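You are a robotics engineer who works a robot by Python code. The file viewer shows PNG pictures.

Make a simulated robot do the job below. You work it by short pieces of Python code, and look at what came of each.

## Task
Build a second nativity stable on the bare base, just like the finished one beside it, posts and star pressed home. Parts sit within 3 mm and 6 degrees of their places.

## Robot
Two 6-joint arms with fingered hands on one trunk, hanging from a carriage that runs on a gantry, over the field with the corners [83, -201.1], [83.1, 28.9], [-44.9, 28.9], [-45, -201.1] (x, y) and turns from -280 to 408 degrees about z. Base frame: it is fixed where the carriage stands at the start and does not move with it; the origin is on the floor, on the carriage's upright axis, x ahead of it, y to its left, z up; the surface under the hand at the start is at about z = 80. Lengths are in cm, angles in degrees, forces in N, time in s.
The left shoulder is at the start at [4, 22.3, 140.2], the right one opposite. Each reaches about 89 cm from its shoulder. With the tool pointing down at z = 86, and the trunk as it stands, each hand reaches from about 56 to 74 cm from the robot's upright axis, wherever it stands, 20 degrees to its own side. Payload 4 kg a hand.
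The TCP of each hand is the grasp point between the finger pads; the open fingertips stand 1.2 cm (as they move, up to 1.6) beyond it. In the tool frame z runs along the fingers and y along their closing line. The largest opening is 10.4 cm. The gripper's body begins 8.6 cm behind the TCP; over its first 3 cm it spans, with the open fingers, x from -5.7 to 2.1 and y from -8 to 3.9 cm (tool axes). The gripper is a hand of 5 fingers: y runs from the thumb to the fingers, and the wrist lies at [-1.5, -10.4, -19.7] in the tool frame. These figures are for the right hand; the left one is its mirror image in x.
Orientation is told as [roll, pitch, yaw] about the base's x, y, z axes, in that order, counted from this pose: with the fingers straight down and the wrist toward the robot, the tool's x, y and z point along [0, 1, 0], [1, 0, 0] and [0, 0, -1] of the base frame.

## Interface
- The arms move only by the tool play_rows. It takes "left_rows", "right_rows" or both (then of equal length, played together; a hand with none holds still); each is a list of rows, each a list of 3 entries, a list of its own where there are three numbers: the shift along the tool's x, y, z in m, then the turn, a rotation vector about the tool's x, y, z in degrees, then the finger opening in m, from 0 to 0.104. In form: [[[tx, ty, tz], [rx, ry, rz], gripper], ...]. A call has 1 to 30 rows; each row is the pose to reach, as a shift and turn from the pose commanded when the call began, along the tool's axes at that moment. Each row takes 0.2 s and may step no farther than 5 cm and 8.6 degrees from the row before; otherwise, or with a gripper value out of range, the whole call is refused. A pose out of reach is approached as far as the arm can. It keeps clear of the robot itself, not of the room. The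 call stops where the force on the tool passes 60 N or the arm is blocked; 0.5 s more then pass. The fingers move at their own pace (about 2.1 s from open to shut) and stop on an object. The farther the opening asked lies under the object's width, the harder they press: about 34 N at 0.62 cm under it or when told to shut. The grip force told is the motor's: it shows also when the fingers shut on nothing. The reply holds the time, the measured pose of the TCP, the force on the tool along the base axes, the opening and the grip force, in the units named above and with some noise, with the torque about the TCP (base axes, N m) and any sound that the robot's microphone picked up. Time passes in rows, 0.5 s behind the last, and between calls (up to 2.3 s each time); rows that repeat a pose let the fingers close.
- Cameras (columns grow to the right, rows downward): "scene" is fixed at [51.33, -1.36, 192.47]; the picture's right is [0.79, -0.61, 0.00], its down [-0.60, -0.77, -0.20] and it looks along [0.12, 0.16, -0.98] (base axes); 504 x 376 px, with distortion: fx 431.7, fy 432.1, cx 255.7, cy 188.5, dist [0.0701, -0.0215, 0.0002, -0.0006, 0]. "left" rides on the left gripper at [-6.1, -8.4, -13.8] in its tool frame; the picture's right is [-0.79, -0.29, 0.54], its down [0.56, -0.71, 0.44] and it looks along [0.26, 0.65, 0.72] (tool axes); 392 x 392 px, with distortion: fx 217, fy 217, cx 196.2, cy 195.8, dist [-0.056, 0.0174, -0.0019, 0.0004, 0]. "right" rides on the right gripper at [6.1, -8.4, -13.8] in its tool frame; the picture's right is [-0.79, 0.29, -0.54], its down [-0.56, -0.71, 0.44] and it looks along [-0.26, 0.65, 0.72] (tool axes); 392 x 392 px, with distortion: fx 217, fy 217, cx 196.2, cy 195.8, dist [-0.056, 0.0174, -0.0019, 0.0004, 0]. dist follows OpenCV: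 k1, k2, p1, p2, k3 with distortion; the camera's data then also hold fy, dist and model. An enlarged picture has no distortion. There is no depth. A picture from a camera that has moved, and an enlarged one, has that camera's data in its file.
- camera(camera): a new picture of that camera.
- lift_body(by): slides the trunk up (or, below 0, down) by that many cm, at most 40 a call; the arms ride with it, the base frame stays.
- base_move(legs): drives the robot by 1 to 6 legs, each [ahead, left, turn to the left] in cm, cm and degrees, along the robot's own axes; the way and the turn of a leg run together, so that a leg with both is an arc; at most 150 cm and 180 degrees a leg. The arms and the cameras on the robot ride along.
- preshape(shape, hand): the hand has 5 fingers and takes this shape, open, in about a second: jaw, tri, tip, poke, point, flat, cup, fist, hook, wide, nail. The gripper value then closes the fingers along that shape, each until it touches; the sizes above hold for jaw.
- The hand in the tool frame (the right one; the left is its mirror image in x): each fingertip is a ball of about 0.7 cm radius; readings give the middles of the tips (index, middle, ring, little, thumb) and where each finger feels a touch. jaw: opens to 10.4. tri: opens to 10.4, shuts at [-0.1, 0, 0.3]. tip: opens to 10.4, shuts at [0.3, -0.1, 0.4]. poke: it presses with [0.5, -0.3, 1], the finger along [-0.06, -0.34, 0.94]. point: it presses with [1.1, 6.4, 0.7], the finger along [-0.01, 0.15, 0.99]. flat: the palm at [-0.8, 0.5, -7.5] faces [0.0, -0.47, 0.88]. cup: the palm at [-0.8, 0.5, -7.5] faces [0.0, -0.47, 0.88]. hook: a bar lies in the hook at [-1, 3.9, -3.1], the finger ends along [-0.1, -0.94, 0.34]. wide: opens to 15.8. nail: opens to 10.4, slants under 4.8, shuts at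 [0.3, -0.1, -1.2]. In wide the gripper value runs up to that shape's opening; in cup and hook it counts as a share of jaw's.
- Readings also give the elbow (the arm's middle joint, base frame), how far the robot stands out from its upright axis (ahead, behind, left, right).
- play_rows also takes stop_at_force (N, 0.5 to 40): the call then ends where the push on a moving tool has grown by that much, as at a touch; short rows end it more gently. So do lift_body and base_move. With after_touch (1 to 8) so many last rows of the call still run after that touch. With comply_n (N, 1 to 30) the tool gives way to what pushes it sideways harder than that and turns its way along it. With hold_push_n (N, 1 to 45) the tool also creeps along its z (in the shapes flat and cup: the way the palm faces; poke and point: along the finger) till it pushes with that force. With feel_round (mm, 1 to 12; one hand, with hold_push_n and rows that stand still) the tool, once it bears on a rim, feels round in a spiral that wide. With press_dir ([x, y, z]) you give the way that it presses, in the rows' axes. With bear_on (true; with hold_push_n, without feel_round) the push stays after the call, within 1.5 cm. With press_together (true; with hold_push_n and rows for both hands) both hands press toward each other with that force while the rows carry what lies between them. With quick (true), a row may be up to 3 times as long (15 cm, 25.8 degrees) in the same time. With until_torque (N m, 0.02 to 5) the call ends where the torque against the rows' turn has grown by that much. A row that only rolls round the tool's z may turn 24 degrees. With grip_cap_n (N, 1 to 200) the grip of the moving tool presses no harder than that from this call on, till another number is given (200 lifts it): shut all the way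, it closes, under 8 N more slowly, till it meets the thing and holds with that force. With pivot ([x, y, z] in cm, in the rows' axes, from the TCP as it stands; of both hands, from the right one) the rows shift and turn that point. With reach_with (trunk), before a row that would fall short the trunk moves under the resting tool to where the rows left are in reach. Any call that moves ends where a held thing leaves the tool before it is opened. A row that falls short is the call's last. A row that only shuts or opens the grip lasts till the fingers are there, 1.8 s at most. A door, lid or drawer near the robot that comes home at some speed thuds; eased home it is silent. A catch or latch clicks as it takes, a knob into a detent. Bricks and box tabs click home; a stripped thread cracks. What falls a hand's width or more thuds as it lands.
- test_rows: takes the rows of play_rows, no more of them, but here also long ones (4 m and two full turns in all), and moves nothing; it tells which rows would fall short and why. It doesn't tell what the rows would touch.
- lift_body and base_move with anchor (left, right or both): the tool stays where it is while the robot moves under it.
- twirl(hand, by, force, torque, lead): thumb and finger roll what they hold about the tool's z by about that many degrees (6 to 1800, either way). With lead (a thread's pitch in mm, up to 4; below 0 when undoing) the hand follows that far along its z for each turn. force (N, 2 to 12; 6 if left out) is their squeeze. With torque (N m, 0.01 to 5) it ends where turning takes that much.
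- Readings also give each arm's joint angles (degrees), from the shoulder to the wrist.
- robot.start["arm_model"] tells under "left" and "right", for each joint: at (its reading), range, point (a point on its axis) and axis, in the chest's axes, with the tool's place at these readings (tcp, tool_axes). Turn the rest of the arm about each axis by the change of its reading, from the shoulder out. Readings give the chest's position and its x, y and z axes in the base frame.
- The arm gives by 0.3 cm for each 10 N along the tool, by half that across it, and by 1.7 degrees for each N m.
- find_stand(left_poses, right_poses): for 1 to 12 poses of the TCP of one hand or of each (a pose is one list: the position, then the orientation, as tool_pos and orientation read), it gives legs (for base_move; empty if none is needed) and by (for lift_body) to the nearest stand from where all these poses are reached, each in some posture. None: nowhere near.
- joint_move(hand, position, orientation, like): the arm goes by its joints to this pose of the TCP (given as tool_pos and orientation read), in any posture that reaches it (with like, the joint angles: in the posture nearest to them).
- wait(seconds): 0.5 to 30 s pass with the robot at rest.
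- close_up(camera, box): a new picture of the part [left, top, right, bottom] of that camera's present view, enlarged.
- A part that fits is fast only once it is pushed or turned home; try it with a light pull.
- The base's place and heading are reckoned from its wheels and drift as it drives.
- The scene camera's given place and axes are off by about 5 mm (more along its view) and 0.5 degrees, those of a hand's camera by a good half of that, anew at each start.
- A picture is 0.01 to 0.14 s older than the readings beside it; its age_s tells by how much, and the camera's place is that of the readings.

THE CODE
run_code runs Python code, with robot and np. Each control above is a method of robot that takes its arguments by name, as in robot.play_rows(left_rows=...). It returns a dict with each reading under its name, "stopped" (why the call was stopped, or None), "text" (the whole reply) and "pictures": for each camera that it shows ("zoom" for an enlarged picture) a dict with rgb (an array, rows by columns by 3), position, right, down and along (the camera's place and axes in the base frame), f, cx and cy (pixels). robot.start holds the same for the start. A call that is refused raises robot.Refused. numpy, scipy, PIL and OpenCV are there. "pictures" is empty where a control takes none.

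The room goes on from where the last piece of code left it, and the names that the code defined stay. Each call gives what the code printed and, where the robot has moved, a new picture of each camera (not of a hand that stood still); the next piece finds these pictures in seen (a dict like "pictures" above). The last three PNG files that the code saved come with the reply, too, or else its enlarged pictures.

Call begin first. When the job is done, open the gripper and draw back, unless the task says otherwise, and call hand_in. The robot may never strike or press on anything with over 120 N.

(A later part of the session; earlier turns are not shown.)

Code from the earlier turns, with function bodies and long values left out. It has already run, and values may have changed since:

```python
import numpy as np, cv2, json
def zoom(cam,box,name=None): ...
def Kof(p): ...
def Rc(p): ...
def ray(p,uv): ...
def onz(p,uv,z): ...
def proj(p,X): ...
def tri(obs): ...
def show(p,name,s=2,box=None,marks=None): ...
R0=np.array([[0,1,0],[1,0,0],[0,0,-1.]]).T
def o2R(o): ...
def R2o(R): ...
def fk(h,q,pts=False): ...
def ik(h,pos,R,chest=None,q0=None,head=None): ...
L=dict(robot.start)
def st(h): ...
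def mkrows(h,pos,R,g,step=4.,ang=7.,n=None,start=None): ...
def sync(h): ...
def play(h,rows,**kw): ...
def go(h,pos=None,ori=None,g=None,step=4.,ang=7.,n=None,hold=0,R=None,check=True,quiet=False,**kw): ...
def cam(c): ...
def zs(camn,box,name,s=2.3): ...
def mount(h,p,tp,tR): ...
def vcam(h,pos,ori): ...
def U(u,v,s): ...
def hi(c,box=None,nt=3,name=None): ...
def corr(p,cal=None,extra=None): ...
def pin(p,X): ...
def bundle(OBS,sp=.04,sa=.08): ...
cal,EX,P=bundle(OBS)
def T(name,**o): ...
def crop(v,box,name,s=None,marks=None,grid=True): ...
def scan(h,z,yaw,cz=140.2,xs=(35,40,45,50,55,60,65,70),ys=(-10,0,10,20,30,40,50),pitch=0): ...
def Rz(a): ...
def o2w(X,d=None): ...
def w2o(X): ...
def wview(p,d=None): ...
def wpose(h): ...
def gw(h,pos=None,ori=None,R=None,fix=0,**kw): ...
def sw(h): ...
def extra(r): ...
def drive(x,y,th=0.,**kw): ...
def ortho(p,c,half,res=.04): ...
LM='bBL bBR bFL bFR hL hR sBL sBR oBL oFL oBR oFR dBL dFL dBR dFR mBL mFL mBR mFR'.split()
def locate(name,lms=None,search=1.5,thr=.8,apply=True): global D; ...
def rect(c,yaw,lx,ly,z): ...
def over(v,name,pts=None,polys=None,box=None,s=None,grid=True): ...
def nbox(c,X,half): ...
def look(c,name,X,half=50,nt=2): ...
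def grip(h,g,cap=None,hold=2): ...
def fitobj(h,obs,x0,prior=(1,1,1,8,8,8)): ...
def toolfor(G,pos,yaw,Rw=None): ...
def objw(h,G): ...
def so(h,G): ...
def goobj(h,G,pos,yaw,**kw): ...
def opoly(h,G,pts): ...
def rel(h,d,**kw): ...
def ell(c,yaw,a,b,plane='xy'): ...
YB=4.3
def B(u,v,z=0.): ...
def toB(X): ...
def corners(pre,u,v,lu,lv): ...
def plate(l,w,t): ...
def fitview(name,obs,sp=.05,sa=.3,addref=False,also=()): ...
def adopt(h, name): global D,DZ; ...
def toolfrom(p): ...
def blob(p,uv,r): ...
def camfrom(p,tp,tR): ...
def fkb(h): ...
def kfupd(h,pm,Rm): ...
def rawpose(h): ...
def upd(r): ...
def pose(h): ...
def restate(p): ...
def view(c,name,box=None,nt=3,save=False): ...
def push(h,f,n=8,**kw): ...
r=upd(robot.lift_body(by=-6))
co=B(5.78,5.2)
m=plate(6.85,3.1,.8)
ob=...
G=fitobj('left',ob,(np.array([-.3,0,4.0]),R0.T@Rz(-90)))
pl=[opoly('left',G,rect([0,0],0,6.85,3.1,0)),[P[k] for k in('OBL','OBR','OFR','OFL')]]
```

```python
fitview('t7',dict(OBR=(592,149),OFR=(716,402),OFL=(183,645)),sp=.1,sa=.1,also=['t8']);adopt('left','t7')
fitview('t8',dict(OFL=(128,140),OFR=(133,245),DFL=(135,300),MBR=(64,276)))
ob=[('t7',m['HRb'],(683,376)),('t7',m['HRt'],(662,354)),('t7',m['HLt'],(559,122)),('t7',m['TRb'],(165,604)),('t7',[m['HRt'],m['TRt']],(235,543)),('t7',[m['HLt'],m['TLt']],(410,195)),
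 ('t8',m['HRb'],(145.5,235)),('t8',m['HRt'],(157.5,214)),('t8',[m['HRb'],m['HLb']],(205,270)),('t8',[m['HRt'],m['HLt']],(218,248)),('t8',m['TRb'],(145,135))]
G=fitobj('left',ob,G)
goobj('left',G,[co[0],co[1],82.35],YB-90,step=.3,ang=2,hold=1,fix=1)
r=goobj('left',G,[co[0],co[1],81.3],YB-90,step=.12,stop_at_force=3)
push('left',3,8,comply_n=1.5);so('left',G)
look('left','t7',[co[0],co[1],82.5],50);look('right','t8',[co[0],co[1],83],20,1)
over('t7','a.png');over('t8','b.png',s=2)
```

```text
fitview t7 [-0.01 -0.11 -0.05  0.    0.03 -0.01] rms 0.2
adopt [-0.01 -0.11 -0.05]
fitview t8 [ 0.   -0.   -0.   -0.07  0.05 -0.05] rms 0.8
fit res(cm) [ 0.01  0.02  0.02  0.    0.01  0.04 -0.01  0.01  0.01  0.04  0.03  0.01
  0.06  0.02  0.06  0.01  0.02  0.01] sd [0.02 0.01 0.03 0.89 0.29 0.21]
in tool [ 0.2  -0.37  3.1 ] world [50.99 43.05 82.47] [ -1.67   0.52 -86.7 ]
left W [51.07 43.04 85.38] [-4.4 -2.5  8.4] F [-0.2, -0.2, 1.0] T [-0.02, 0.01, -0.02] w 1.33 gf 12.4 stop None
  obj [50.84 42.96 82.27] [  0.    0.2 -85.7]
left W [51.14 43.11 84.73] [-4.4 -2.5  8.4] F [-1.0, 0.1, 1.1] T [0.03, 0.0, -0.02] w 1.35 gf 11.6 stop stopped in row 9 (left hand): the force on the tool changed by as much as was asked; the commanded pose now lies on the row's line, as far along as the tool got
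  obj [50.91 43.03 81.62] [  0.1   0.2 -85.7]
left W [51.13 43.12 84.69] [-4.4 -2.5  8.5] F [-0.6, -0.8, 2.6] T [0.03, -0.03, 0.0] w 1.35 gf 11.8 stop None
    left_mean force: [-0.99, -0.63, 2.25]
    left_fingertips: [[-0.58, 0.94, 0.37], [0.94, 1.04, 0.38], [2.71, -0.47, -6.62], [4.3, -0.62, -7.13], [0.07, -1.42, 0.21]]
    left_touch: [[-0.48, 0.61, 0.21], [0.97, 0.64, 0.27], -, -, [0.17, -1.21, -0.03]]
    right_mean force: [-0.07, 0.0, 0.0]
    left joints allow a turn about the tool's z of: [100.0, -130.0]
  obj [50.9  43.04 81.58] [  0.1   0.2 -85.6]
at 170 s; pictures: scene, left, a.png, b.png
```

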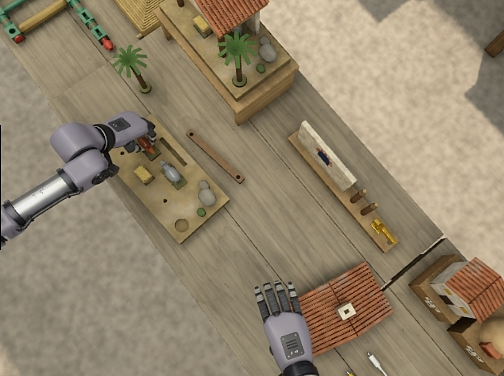

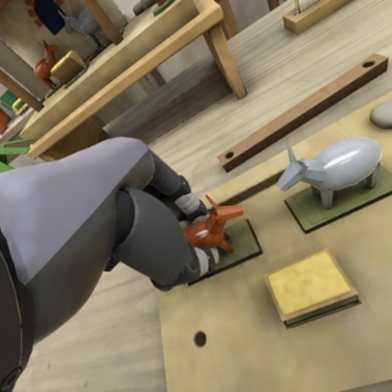

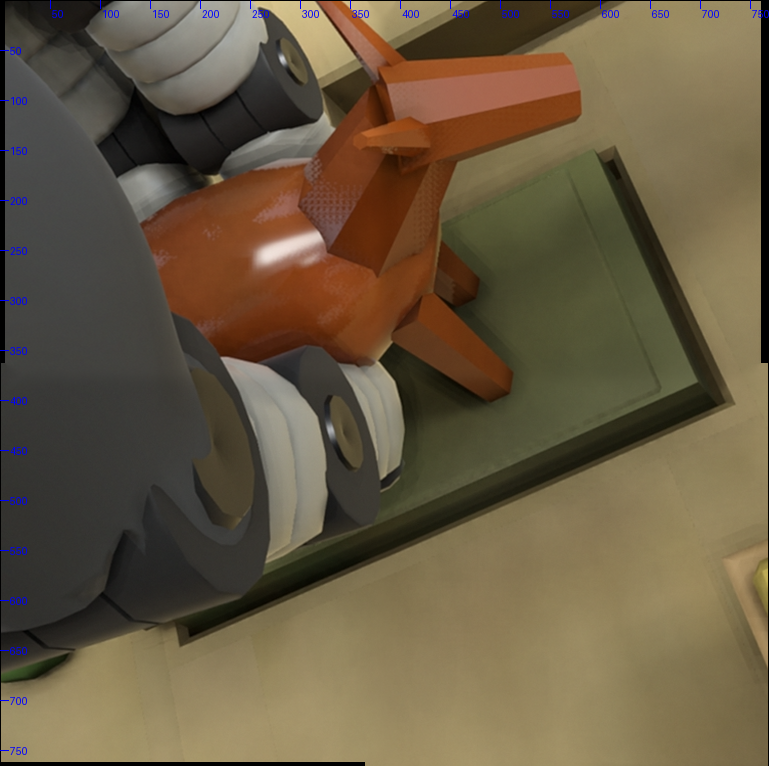

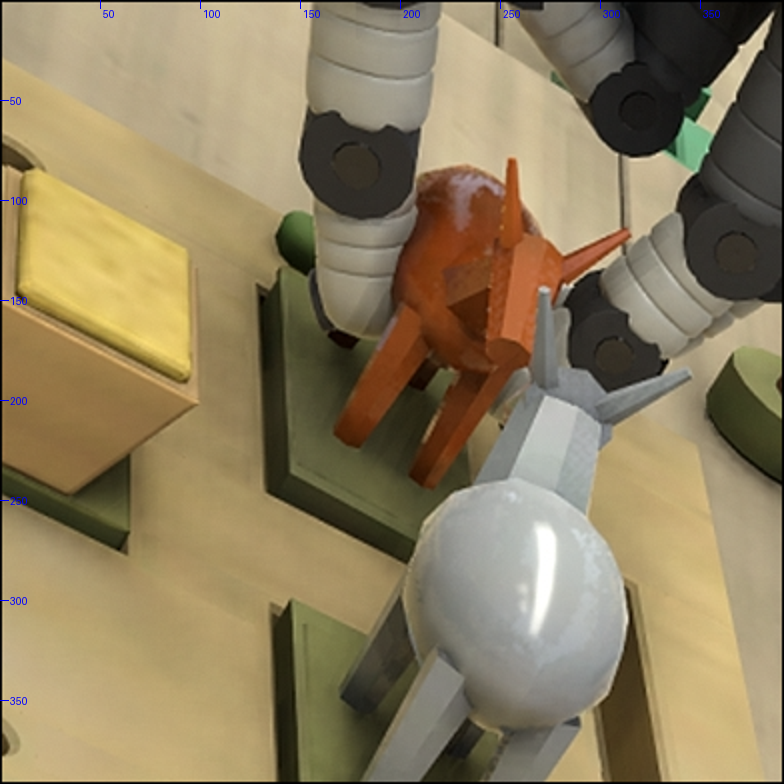

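```python
r=rel('left',[-.03,-.1,0],n=1,hold=1)
push('left',4,8);so('left',G)
rel('left',[0,0,.1],n=1)
grip('left',.038,hold=1)
rel('left',[0,0,3],step=.5);rel('left',[0,0,9])
gw('left',[50,46,99],[0,0,0])
look('right','t8',[co[0],co[1],83],20,1);over('t8','b.png',s=2)
look('left','t7',[co[0]-2,co[1]-4,82.5],60);over('t7','a.png')
```

```text
left W [51.15 43.2  84.7 ] [-4.3 -2.5  8.4] F [-1.8, -0.2, 4.1] T [0.01, 0.02, -0.01] w 1.35 gf 11.4 stop None
left W [51.2  43.17 84.77] [-4.3 -2.6  8.4] F [-1.6, 0.5, 2.7] T [0.03, 0.02, 0.03] w 1.35 gf 11.6 stop None
    left_mean force: [-2.21, 0.41, 3.3]
    left_fingertips: [[-0.58, 0.94, 0.37], [0.94, 1.04, 0.38], [2.71, -0.47, -6.62], [4.3, -0.62, -7.13], [0.07, -1.42, 0.21]]
    left_touch: [[-0.52, 0.56, 0.23], [0.98, 0.71, 0.26], -, -, [0.07, -1.18, 0.0]]
    right_mean force: [0.01, -0.05, -0.17]
    left joints allow a turn about the tool's z of: [100.0, -130.0]
  obj [50.98 43.1  81.66] [  0.2   0.3 -85.7]
left W [51.22 43.14 84.77] [-4.4 -2.6  8.5] F [-1.6, -0.2, 1.8] T [0.0, -0.05, 0.02] w 1.36 gf 12.0 stop None
left W [51.15 43.16 84.6 ] [-4.3 -2.5  8.4] F [0.7, 0.3, -0.6] T [0.02, -0.03, -0.02] w 3.72 gf 0.1 stop None
    left_mean force: [-0.18, -0.27, 0.56]
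    left_fingertips: [[-0.75, 2.6, 0.33], [0.98, 2.6, 0.38], [2.63, -0.71, -5.61], [4.15, -0.99, -6.2], [-0.04, -2.73, 0.34]]
    right_mean force: [-0.15, 0.25, 0.13]
    left joints allow a turn about the tool's z of: [100.0, -130.0]
left W [51.28 43.17 87.8 ] [-4.4 -2.7  8.4] F [0.3, -0.1, 0.2] T [-0.02, -0.01, 0.02] w 3.72 gf 0.1 stop None
left W [51.17 43.3  96.68] [-4.6 -2.4  8.6] F [0.6, -0.1, -0.7] T [-0.01, 0.01, -0.02] w 3.72 gf 0.0 stop None
left W [49.96 45.84 99.01] [-0.  -0.1  0. ] F [0.2, 0.0, -0.1] T [0.0, 0.02, 0.0] w 3.72 gf 0.1 stop None
at 178 s; pictures: scene, left, b.png, a.png
```

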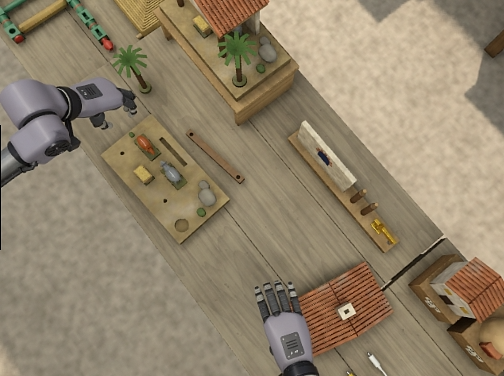

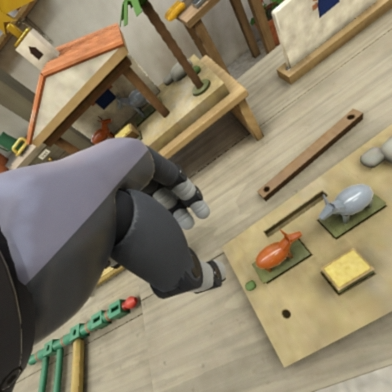

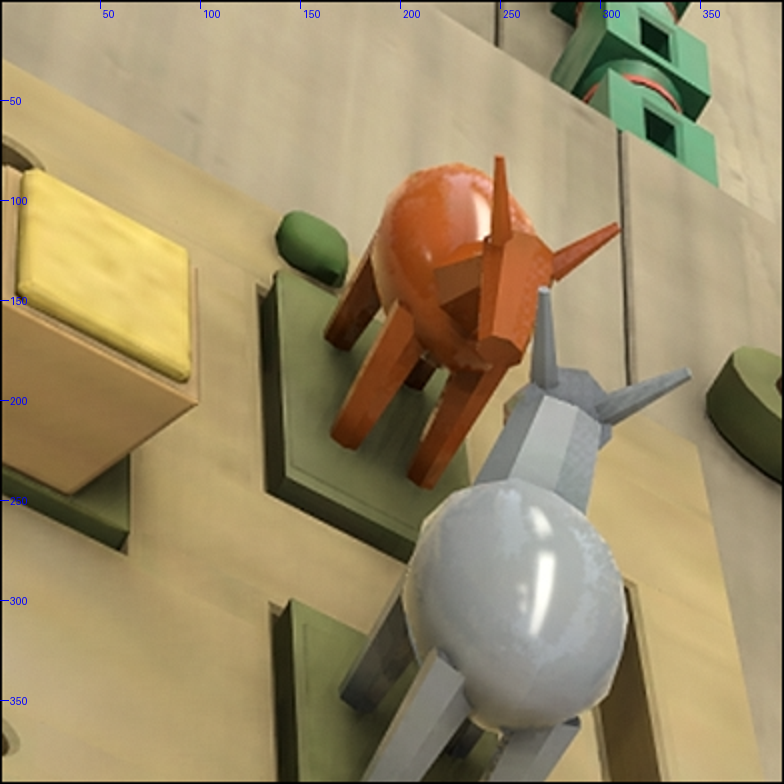

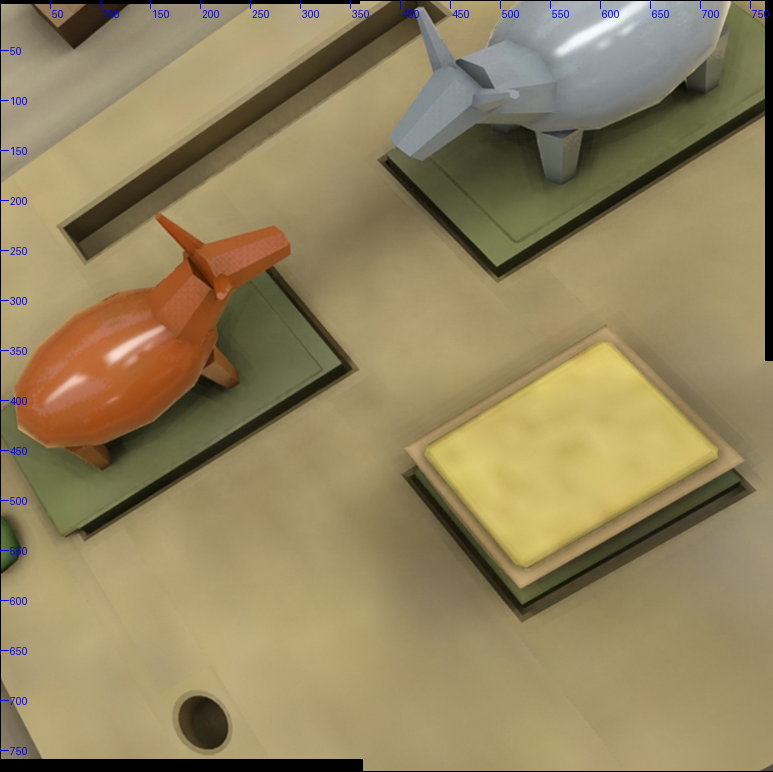

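```python
drive(10,2)
cb=(P['beL']+P['beR'])/2; yb=np.degrees(np.arctan2(*(P['beL']-P['beR'])[[1,0]]))-90;print(cb,yb)
gw('left',[cb[0],cb[1],96],[0,0,yb],g=.034)
gw('left',[cb[0],cb[1]-.1,88],[0,0,yb],fix=1)
view('left','t5',[130,150,392,392],3); locate('t5')
look('right','t8',[cb[0],cb[1],83],35,2)
pl=[rect(cb,yb,1.7,19.2,81.35)]
over('t5','a.png',polys=pl,pts=[P['beL'],P['beR']]);over('t8','b.png',polys=pl)
```

```text
drive [9.66, 2.46, 0.3] [9.83, 2.19, 147.16] [1.0, 0.0058, 0.0002] None
[63.46 30.76 81.39] 8.607523826493193
left W [63.58 30.61 96.02] [-0.1 -0.1  8.4] F [-0.5, 0.3, 1.0] T [-0.05, -0.01, -0.02] w 3.6 gf 0.1 stop None
left W [63.52 30.63 87.92] [-0.1 -0.2  8.9] F [-1.0, -0.1, -0.2] T [0.04, 0.02, 0.01] w 3.59 gf 0.1 stop None
locate: too few ['sBR']
at 182 s; pictures: scene, right, left, a.png, b.png
```

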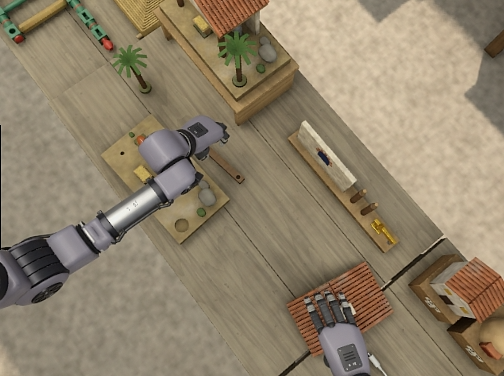

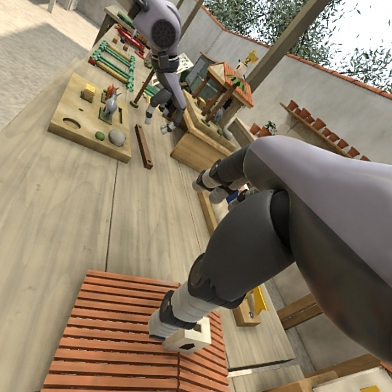

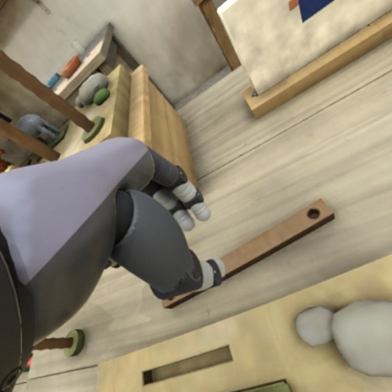

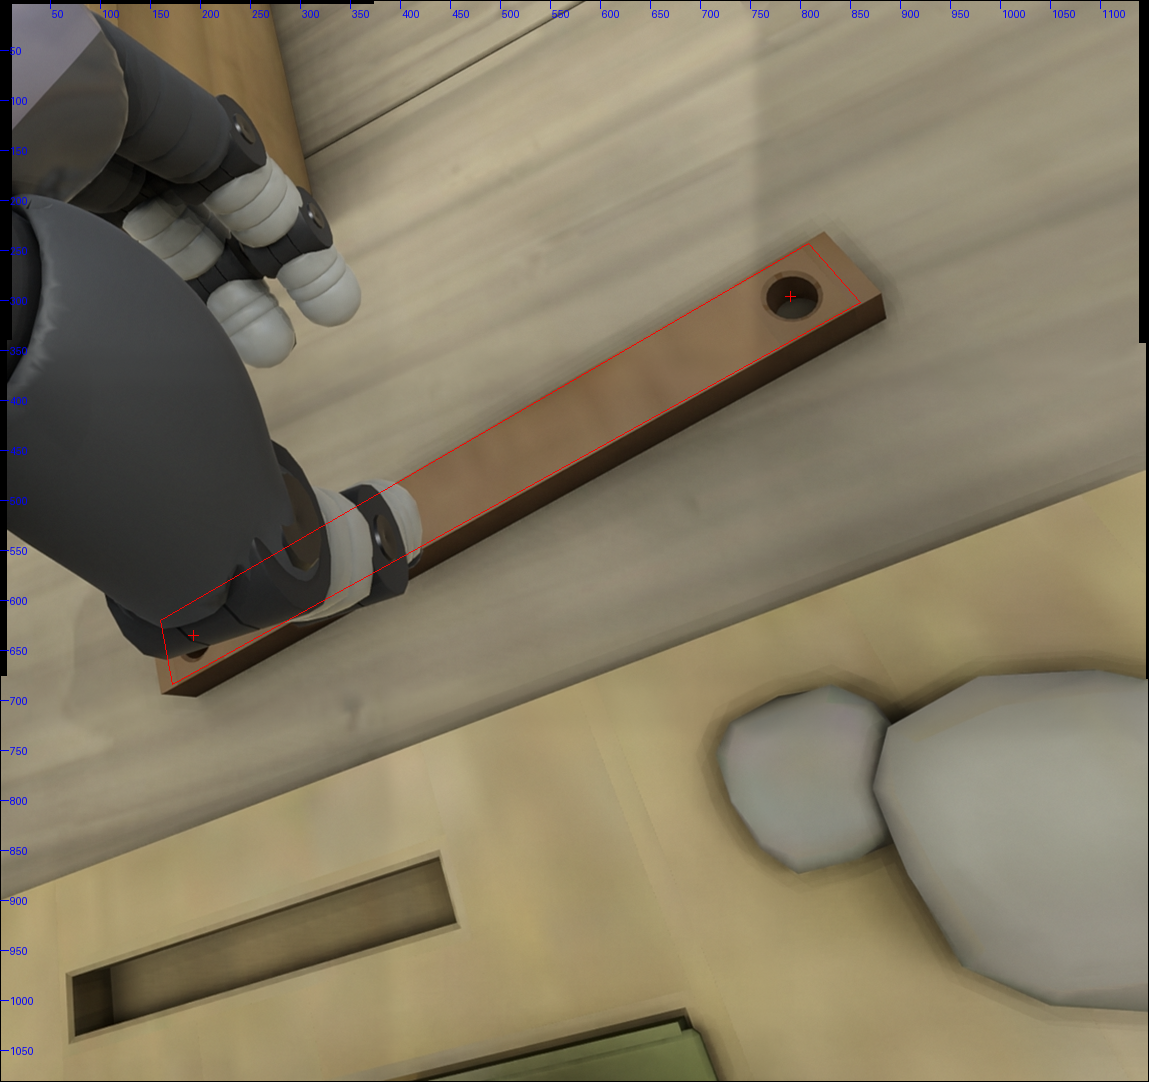

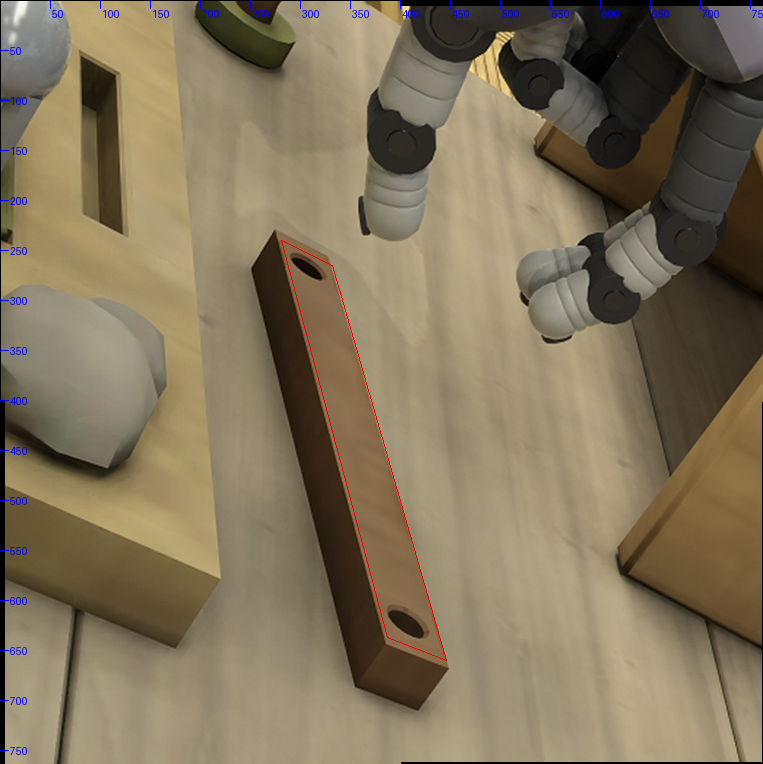

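```python
gw('left',[cb[0],cb[1]-.1,83.5],[0,0,yb],step=1.5,stop_at_force=4,fix=1)
r=gw('left',[cb[0],cb[1]-.1,81.25],[0,0,yb],step=.3,stop_at_force=3)
grip('left',0.0,14)
r=rel('left',[0,0,3],step=.6,hold=2);extra(r)
look('left','t7',[cb[0],cb[1],84],110,3);look('right','t8',[cb[0],cb[1],84],35,2)
tp,tR=wpose('left')
pl=[rect(cb,yb,1.8,20,tp[2]+.15)]
over('t7','a.png',polys=pl);over('t8','b.png',polys=pl)
```

```text
left W [63.41 30.62 83.47] [0.2 0.2 8.4] F [-0.5, 0.2, 0.6] T [0.02, 0.0, 0.02] w 3.59 gf 0.2 stop None
left W [63.34 30.64 81.35] [-0.1 -0.   8.8] F [-0.7, -0.2, -0.3] T [0.03, -0.03, -0.04] w 3.59 gf 0.1 stop None
left W [63.34 30.66 81.36] [-0.1 -0.   8.9] F [-0.3, 0.0, 0.6] T [0.01, -0.01, -0.01] w 1.31 gf 13.7 stop None
    left_mean force: [0.04, 0.1, 0.16]
    left_fingertips: [[-0.65, 1.2, 0.46], [1.0, 1.22, 0.39], [2.63, -0.67, -6.32], [4.16, -0.97, -6.64], [0.01, -1.57, 0.27]]
    left_touch: [[-0.73, 0.74, 0.4], [1.02, 0.69, 0.43], -, -, [-0.01, -1.07, 0.31]]
    right_mean force: [-0.02, 0.13, 0.03]
    left joints allow a turn about the tool's z of: [60.0, -70.0]
left W [63.48 30.79 84.37] [-0.1 -0.1  8.9] F [0.3, 0.2, -0.7] T [0.0, 0.07, 0.01] w 1.31 gf 13.4 stop None
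    left_mean force: [0.03, 0.31, -0.24]
    left_fingertips: [[-0.65, 1.2, 0.46], [1.0, 1.22, 0.39], [2.7, -0.46, -6.57], [4.29, -0.72, -7.13], [0.01, -1.57, 0.27]]
    left_touch: [[-0.71, 0.73, 0.42], [1.01, 0.75, 0.4], -, -, [-0.04, -1.12, 0.29]]
    right_mean force: [-0.28, -0.06, 0.48]
    left joints allow a turn about the tool's z of: [80.0, -80.0]
at 191 s; pictures: scene, left, a.png, b.png
```

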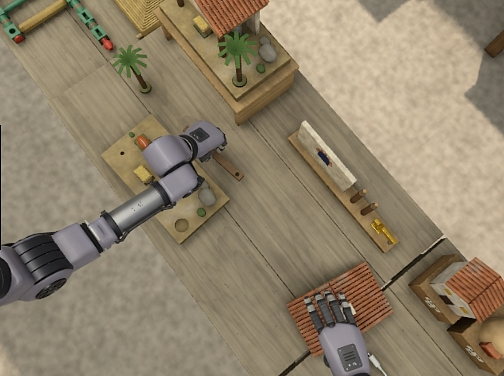

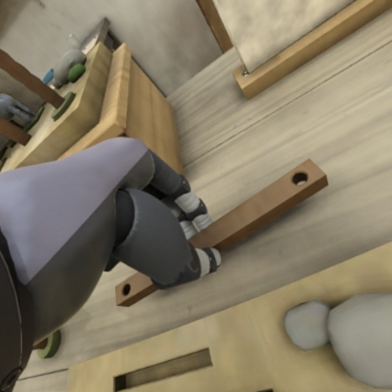

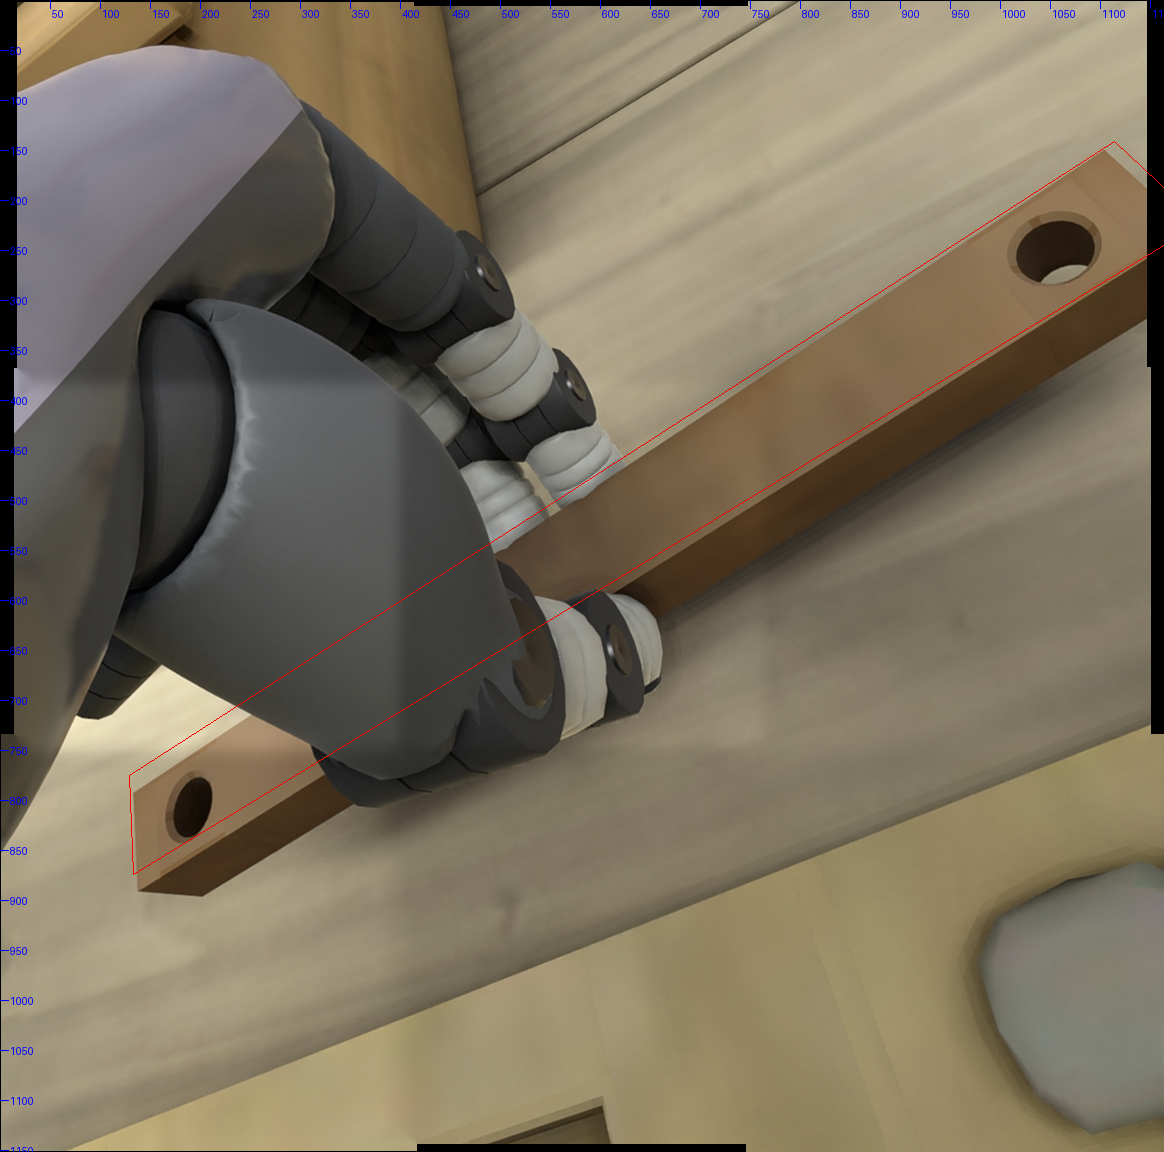

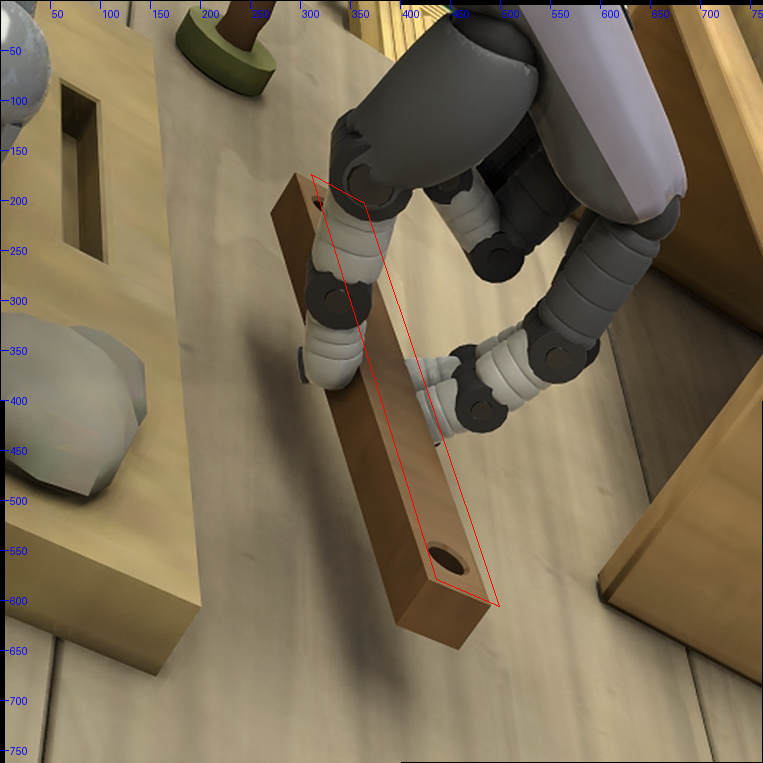

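```python
rel('left',[0,0,8],step=2)
drive(8,-24)
gw('left',[59,4,86],[0,0,4.3],step=2)
gw('left',[59,4,82],[0,0,4.3],step=1,stop_at_force=3)
gw('left',[59,4,81.0],[0,0,4.3],step=.15,stop_at_force=3)
grip('left',.034,hold=1)
rel('left',[0,0,3],step=.7);rel('left',[0,0,12])
look('scene','t8',[59,4,81],50,1);over('t8','b.png',s=2,polys=[rect([58.85,4.1],4.3,1.8,20,81.4)])
```

```text
left W [63.3  30.57 92.29] [-0.  -0.2  8.8] F [0.4, 0.1, -0.5] T [-0.02, 0.01, 0.0] w 1.32 gf 14.4 stop None
drive [8.16, -24.14, 0.3] [7.95, -24.08, 147.16] [1.0, 0.0058, 0.0] None
left W [58.93  3.94 85.94] [ 0.1 -0.   4.4] F [1.0, -0.4, -0.1] T [-0.02, 0.04, 0.01] w 1.31 gf 14.0 stop None
left W [58.99  3.94 82.04] [0.  0.  4.5] F [0.4, -0.8, -0.2] T [0.01, -0.05, 0.01] w 1.33 gf 14.2 stop None
left W [59.09  4.06 81.4 ] [ 0.1 -0.1  4. ] F [-1.0, -0.6, 1.6] T [0.0, 0.03, 0.01] w 1.2 gf 13.6 stop stopped in row 7 (left hand): the force on the tool changed by as much as was asked; the commanded pose now lies on the row's line, as far along as the tool got
left W [59.02  4.02 81.29] [-0.  0.  4.] F [-0.4, -0.6, 0.0] T [0.0, 0.01, 0.0] w 3.37 gf 0.1 stop None
    left_mean force: [0.05, 0.01, 0.7]
    left_fingertips: [[-0.8, 2.45, 0.39], [0.95, 2.38, 0.39], [2.65, -0.74, -5.65], [4.19, -1.0, -6.22], [0.01, -2.47, 0.3]]
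    right_mean force: [0.01, 0.08, 0.14]
    left joints allow a turn about the tool's z of: [70.0, -90.0]
left W [59.11  4.01 84.43] [ 0.  -0.1  4. ] F [-0.1, -0.3, -0.6] T [-0.01, -0.02, 0.02] w 3.37 gf 0.1 stop None
left W [59.    4.11 96.43] [-0.  -0.1  4. ] F [0.6, -0.4, -0.5] T [-0.01, -0.04, 0.03] w 3.37 gf 0.0 stop None
at 203 s; pictures: scene, right, left, b.png
```

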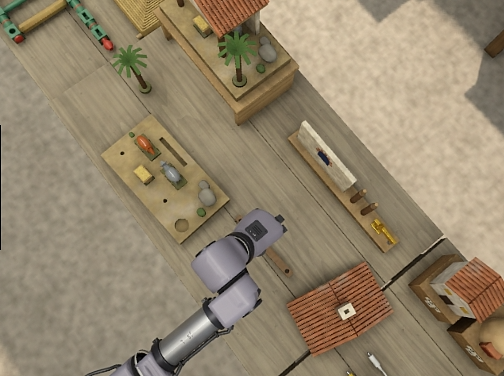

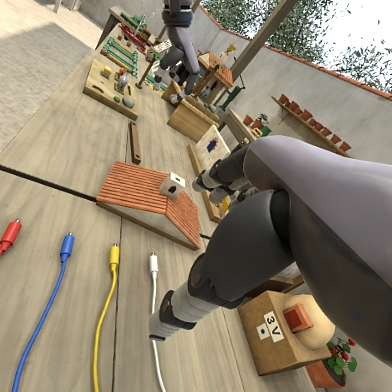

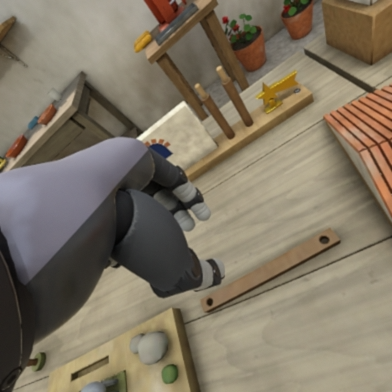

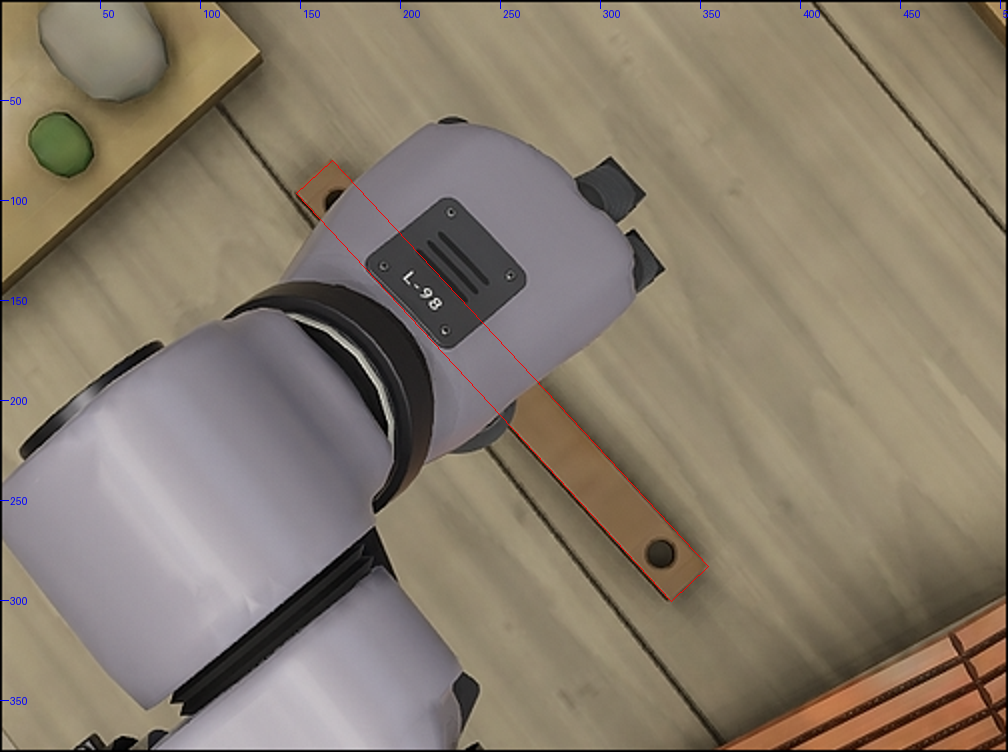

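```python
cx,cy=L['chest position'][:2]
gw('right',[cx+38,cy-24,110],[0,-10,50])
gw('left',[58,8,102],[0,0,0],g=.03)
drive(28,-21)
gw('left',[84.0,11.3,99],[0,0,0],fix=1)
view('left','t5',[100,120,392,392],3)
wl=lambda x:[[x,2.13,82.05],[x,20.69,82.05],[x,20.69,93.4],[x,2.13,93.4]]
over('t5','a.png',polys=[wl(83.5),wl(84.5)],pts=[P['wwL'],P['wwR'],P['p1'],P['p2']])
```

```text
right W [ 46.06 -47.87 109.83] [ -0.2 -10.1  49.9] F [0.5, 0.4, -0.2] T [-0.01, 0.03, 0.0] w 10.37 gf 0.0 stop None
left W [ 58.1    7.97 101.95] [ 0.2 -0.1  0.3] F [-1.0, 0.3, 0.9] T [-0.02, 0.02, -0.01] w 2.99 gf 0.1 stop None
drive [28.23, -21.26, -0.0] [28.12, -21.06, 147.07] [1.0, 0.0018, 0.0002] None
left W [84.02 11.22 99.04] [-0.  -0.1  0.1] F [-0.2, 0.7, -0.2] T [-0.01, -0.01, -0.01] w 2.98 gf 0.1 stop None
at 209 s; pictures: scene, right, left, a.png
```

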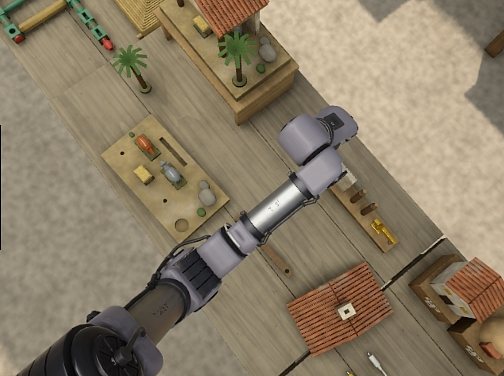

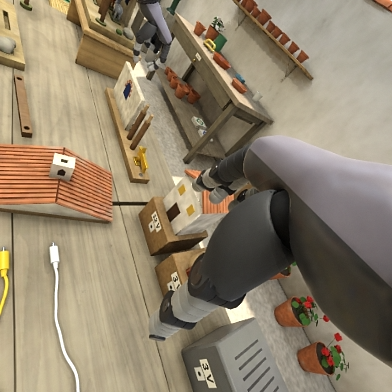

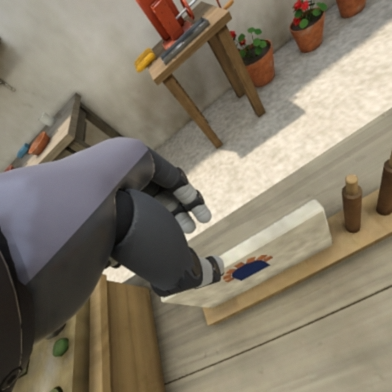

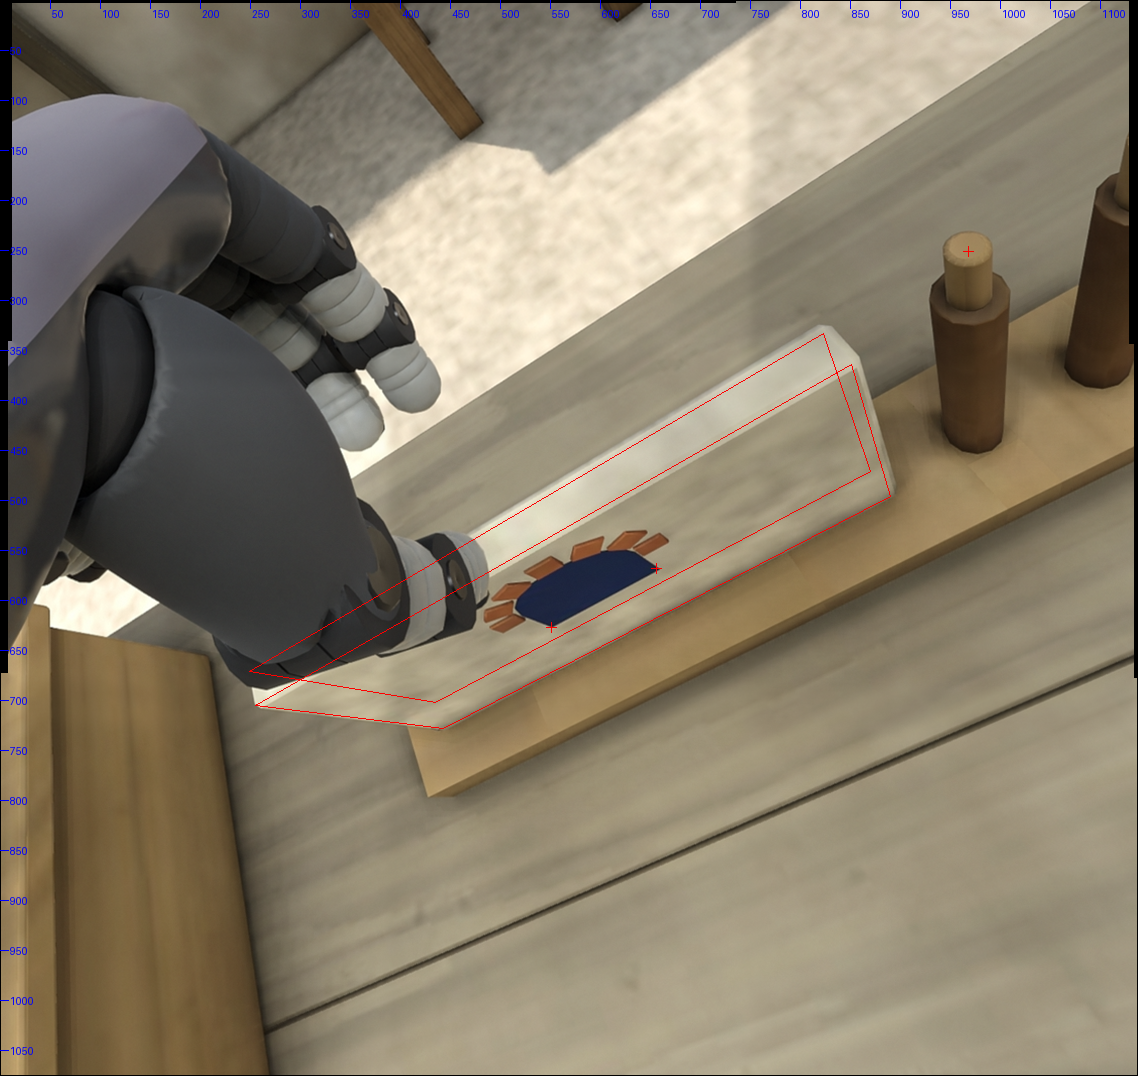

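```python
gw('left',[84.18,11.3,94.5],[0,0,0],step=1.5,fix=1)
r=gw('left',[84.18,11.3,92.0],[0,0,0],step=.4,stop_at_force=3)
grip('left',0.0,22)
r=rel('left',[0,0,1.0],step=.2,stop_at_force=12);extra(r)
r=rel('left',[0,0,2.5],step=.3,stop_at_force=12,hold=2);extra(r)
view('left','t5',[100,120,392,392],3);look('right','t8',[84,11,88],40,2)
over('t5','a.png');over('t8','b.png')
```

```text
left W [84.26 11.34 94.37] [ 0.   0.  -0.4] F [-0.2, 0.8, -0.5] T [0.01, 0.01, -0.01] w 2.98 gf 0.0 stop None
left W [84.21 11.36 92.07] [ 0.1 -0.1  0.1] F [-0.2, -0.7, 0.1] T [0.0, 0.02, 0.01] w 2.98 gf 0.1 stop None
left W [84.15 11.37 92.12] [ 0.  -0.1  0.1] F [0.7, -0.5, -0.6] T [-0.03, -0.07, -0.08] w 0.71 gf 21.5 stop None
    left_mean force: [0.2, -0.01, 0.1]
    left_fingertips: [[-0.68, 0.86, 0.38], [1.01, 0.9, 0.4], [2.73, -0.41, -6.6], [4.33, -0.74, -6.98], [0.02, -1.33, 0.17]]
    left_touch: [[-0.55, 0.5, 0.33], [1.07, 0.5, 0.37], -, -, [0.02, -0.89, 0.22]]
    right_mean force: [-0.08, -0.13, -0.09]
    left joints allow a turn about the tool's z of: [80.0, -110.0]
left W [84.13 11.32 93.07] [ 0.1 -0.2  0.1] F [0.6, -0.6, -1.5] T [0.0, -0.04, -0.03] w 0.71 gf 21.9 stop None
    left_fingertips: [[-0.68, 0.86, 0.38], [1.01, 0.9, 0.4], [2.73, -0.41, -6.6], [4.33, -0.74, -6.98], [0.02, -1.33, 0.17]]
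    left_touch: [[-0.65, 0.49, 0.39], [0.99, 0.48, 0.38], -, -, [-0.02, -0.9, 0.19]]
    left joints allow a turn about the tool's z of: [80.0, -120.0]
left W [84.1  11.29 95.62] [ 0.  -0.1  0.1] F [-0.6, 0.3, -2.2] T [0.03, -0.02, -0.01] w 0.71 gf 22.3 stop None
    left_mean force: [-0.37, -0.23, -1.4]
    left_fingertips: [[-0.68, 0.86, 0.38], [1.01, 0.9, 0.4], [2.73, -0.41, -6.6], [4.33, -0.74, -6.98], [-0.1, -1.41, 0.26]]
    left_touch: [[-0.64, 0.44, 0.36], [0.97, 0.44, 0.41], -, -, [0.02, -0.93, 0.33]]
    right_mean force: [-0.4, 0.13, -0.22]
    left joints allow a turn about the tool's z of: [90.0, -120.0]
at 219 s; pictures: scene, left, a.png, b.png
```

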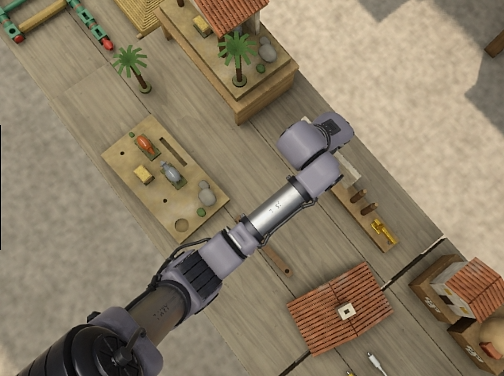

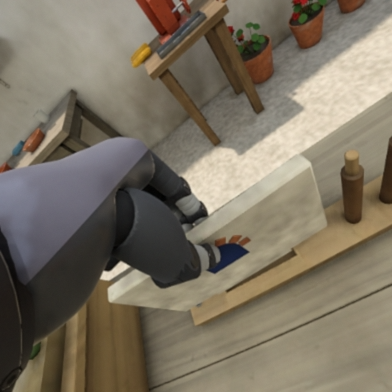

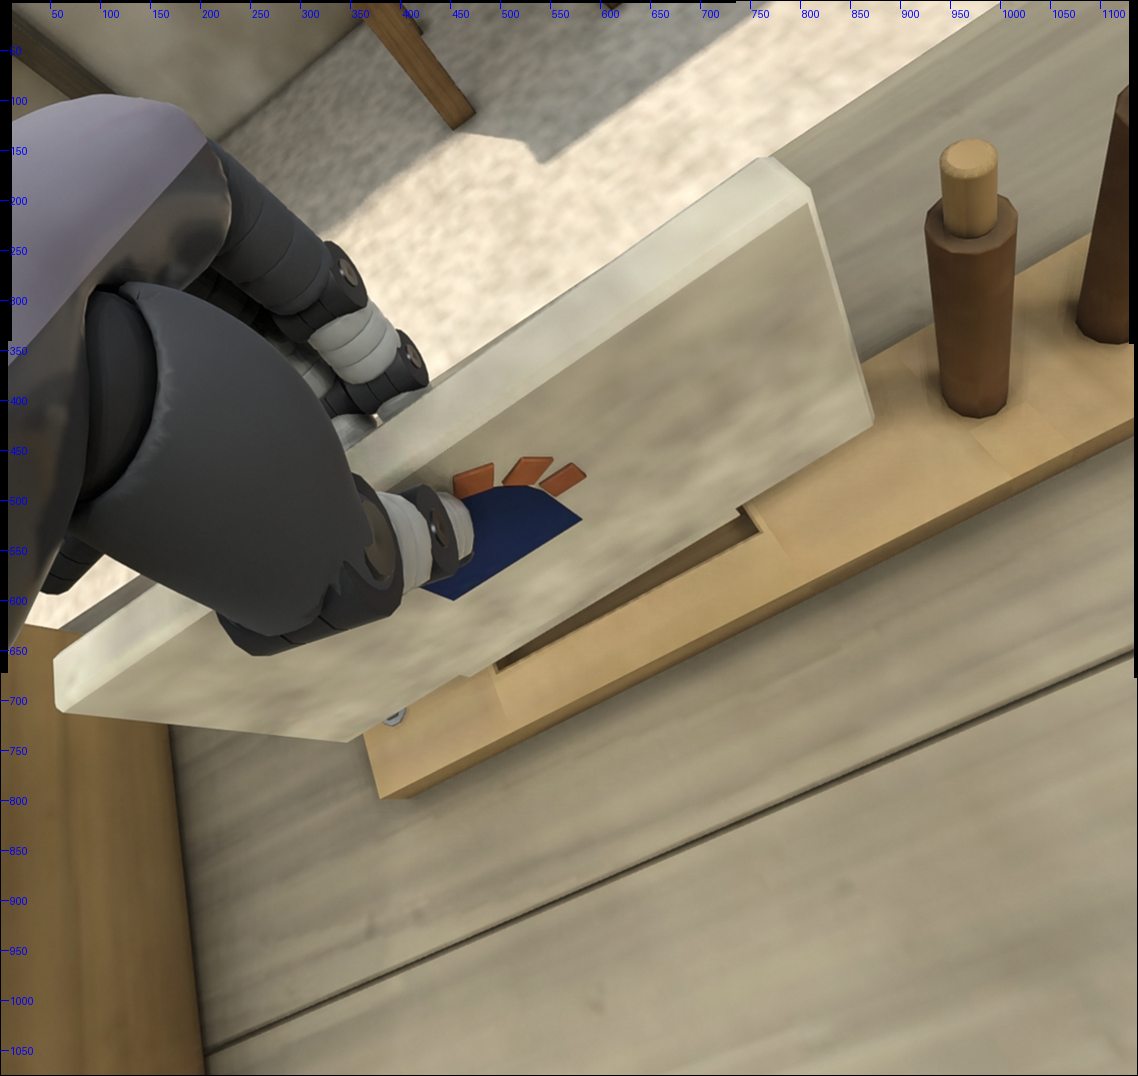

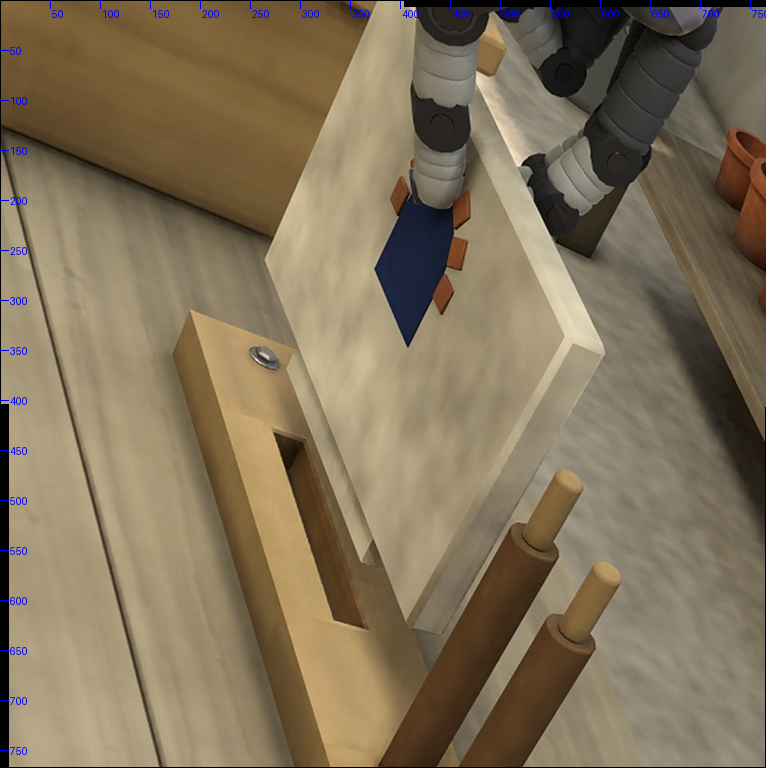

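```python
gw('left',[84.1,11.6,103],[0,0,0],step=1.5)
gw('left',[76,11.6,103],[0,0,2],step=2)
drive(6,-18)
drive(6,8)
cs=B(9.98,0)
gw('left',[cs[0]+.2,cs[1],103],[0,0,4.3],step=2)
gw('right',[55,-10,98],[0,-20,70],hold=1)
gw('left',[cs[0]+.2,cs[1]-.1,95.5],[0,0,4.3],step=1,stop_at_force=4,hold=1)
view('left','t5',[100,120,392,392],3);locate('t5');look('right','t8',[cs[0],cs[1],87.5],42,2)
pl=[[P[k] for k in('SBL','SBR','SFR','SFL')]]
over('t5','a.png',polys=pl,pts=[P[k] for k in LM]);over('t8','b.png',polys=pl,pts=[P[k] for k in('bBL','bBR','hL','hR')])
```

```text
left W [ 84.19  11.65 102.93] [ 0.1 -0.1  0.1] F [-0.6, 0.2, -1.7] T [-0.03, -0.01, 0.01] w 0.71 gf 21.6 stop None
left W [ 75.74  11.56 103.02] [-0.1  0.4  2. ] F [0.2, -0.4, -1.1] T [0.0, 0.03, 0.0] w 0.71 gf 22.1 stop None
drive [6.24, -18.01, 0.3] [6.39, -17.96, 147.18] [1.0, 0.0035, -0.0002] None
drive [5.58, 7.12, 0.5] [5.68, 7.29, 147.02] [1.0, 0.0097, -0.0001] None
left W [ 55.72  38.2  103.13] [0.1 0.  4.3] F [0.4, -0.8, -2.1] T [-0.02, -0.02, -0.02] w 0.71 gf 21.8 stop None
right W [54.93 -9.96 97.95] [  0.1 -20.2  70.1] F [0.6, 1.3, 0.1] T [0.01, -0.01, 0.0] w 10.37 gf 0.0 stop None
left W [55.73 37.87 95.36] [0.  0.1 4.2] F [0.3, -0.8, -1.9] T [0.05, 0.02, 0.0] w 0.67 gf 22.0 stop None
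locate t5 D [ 0.07  0.07 -0.08] sBR:0.19 oFR:0.03 dFL:0.15 dBR:0.24
at 232 s; pictures: scene, right, left, a.png, b.png
```

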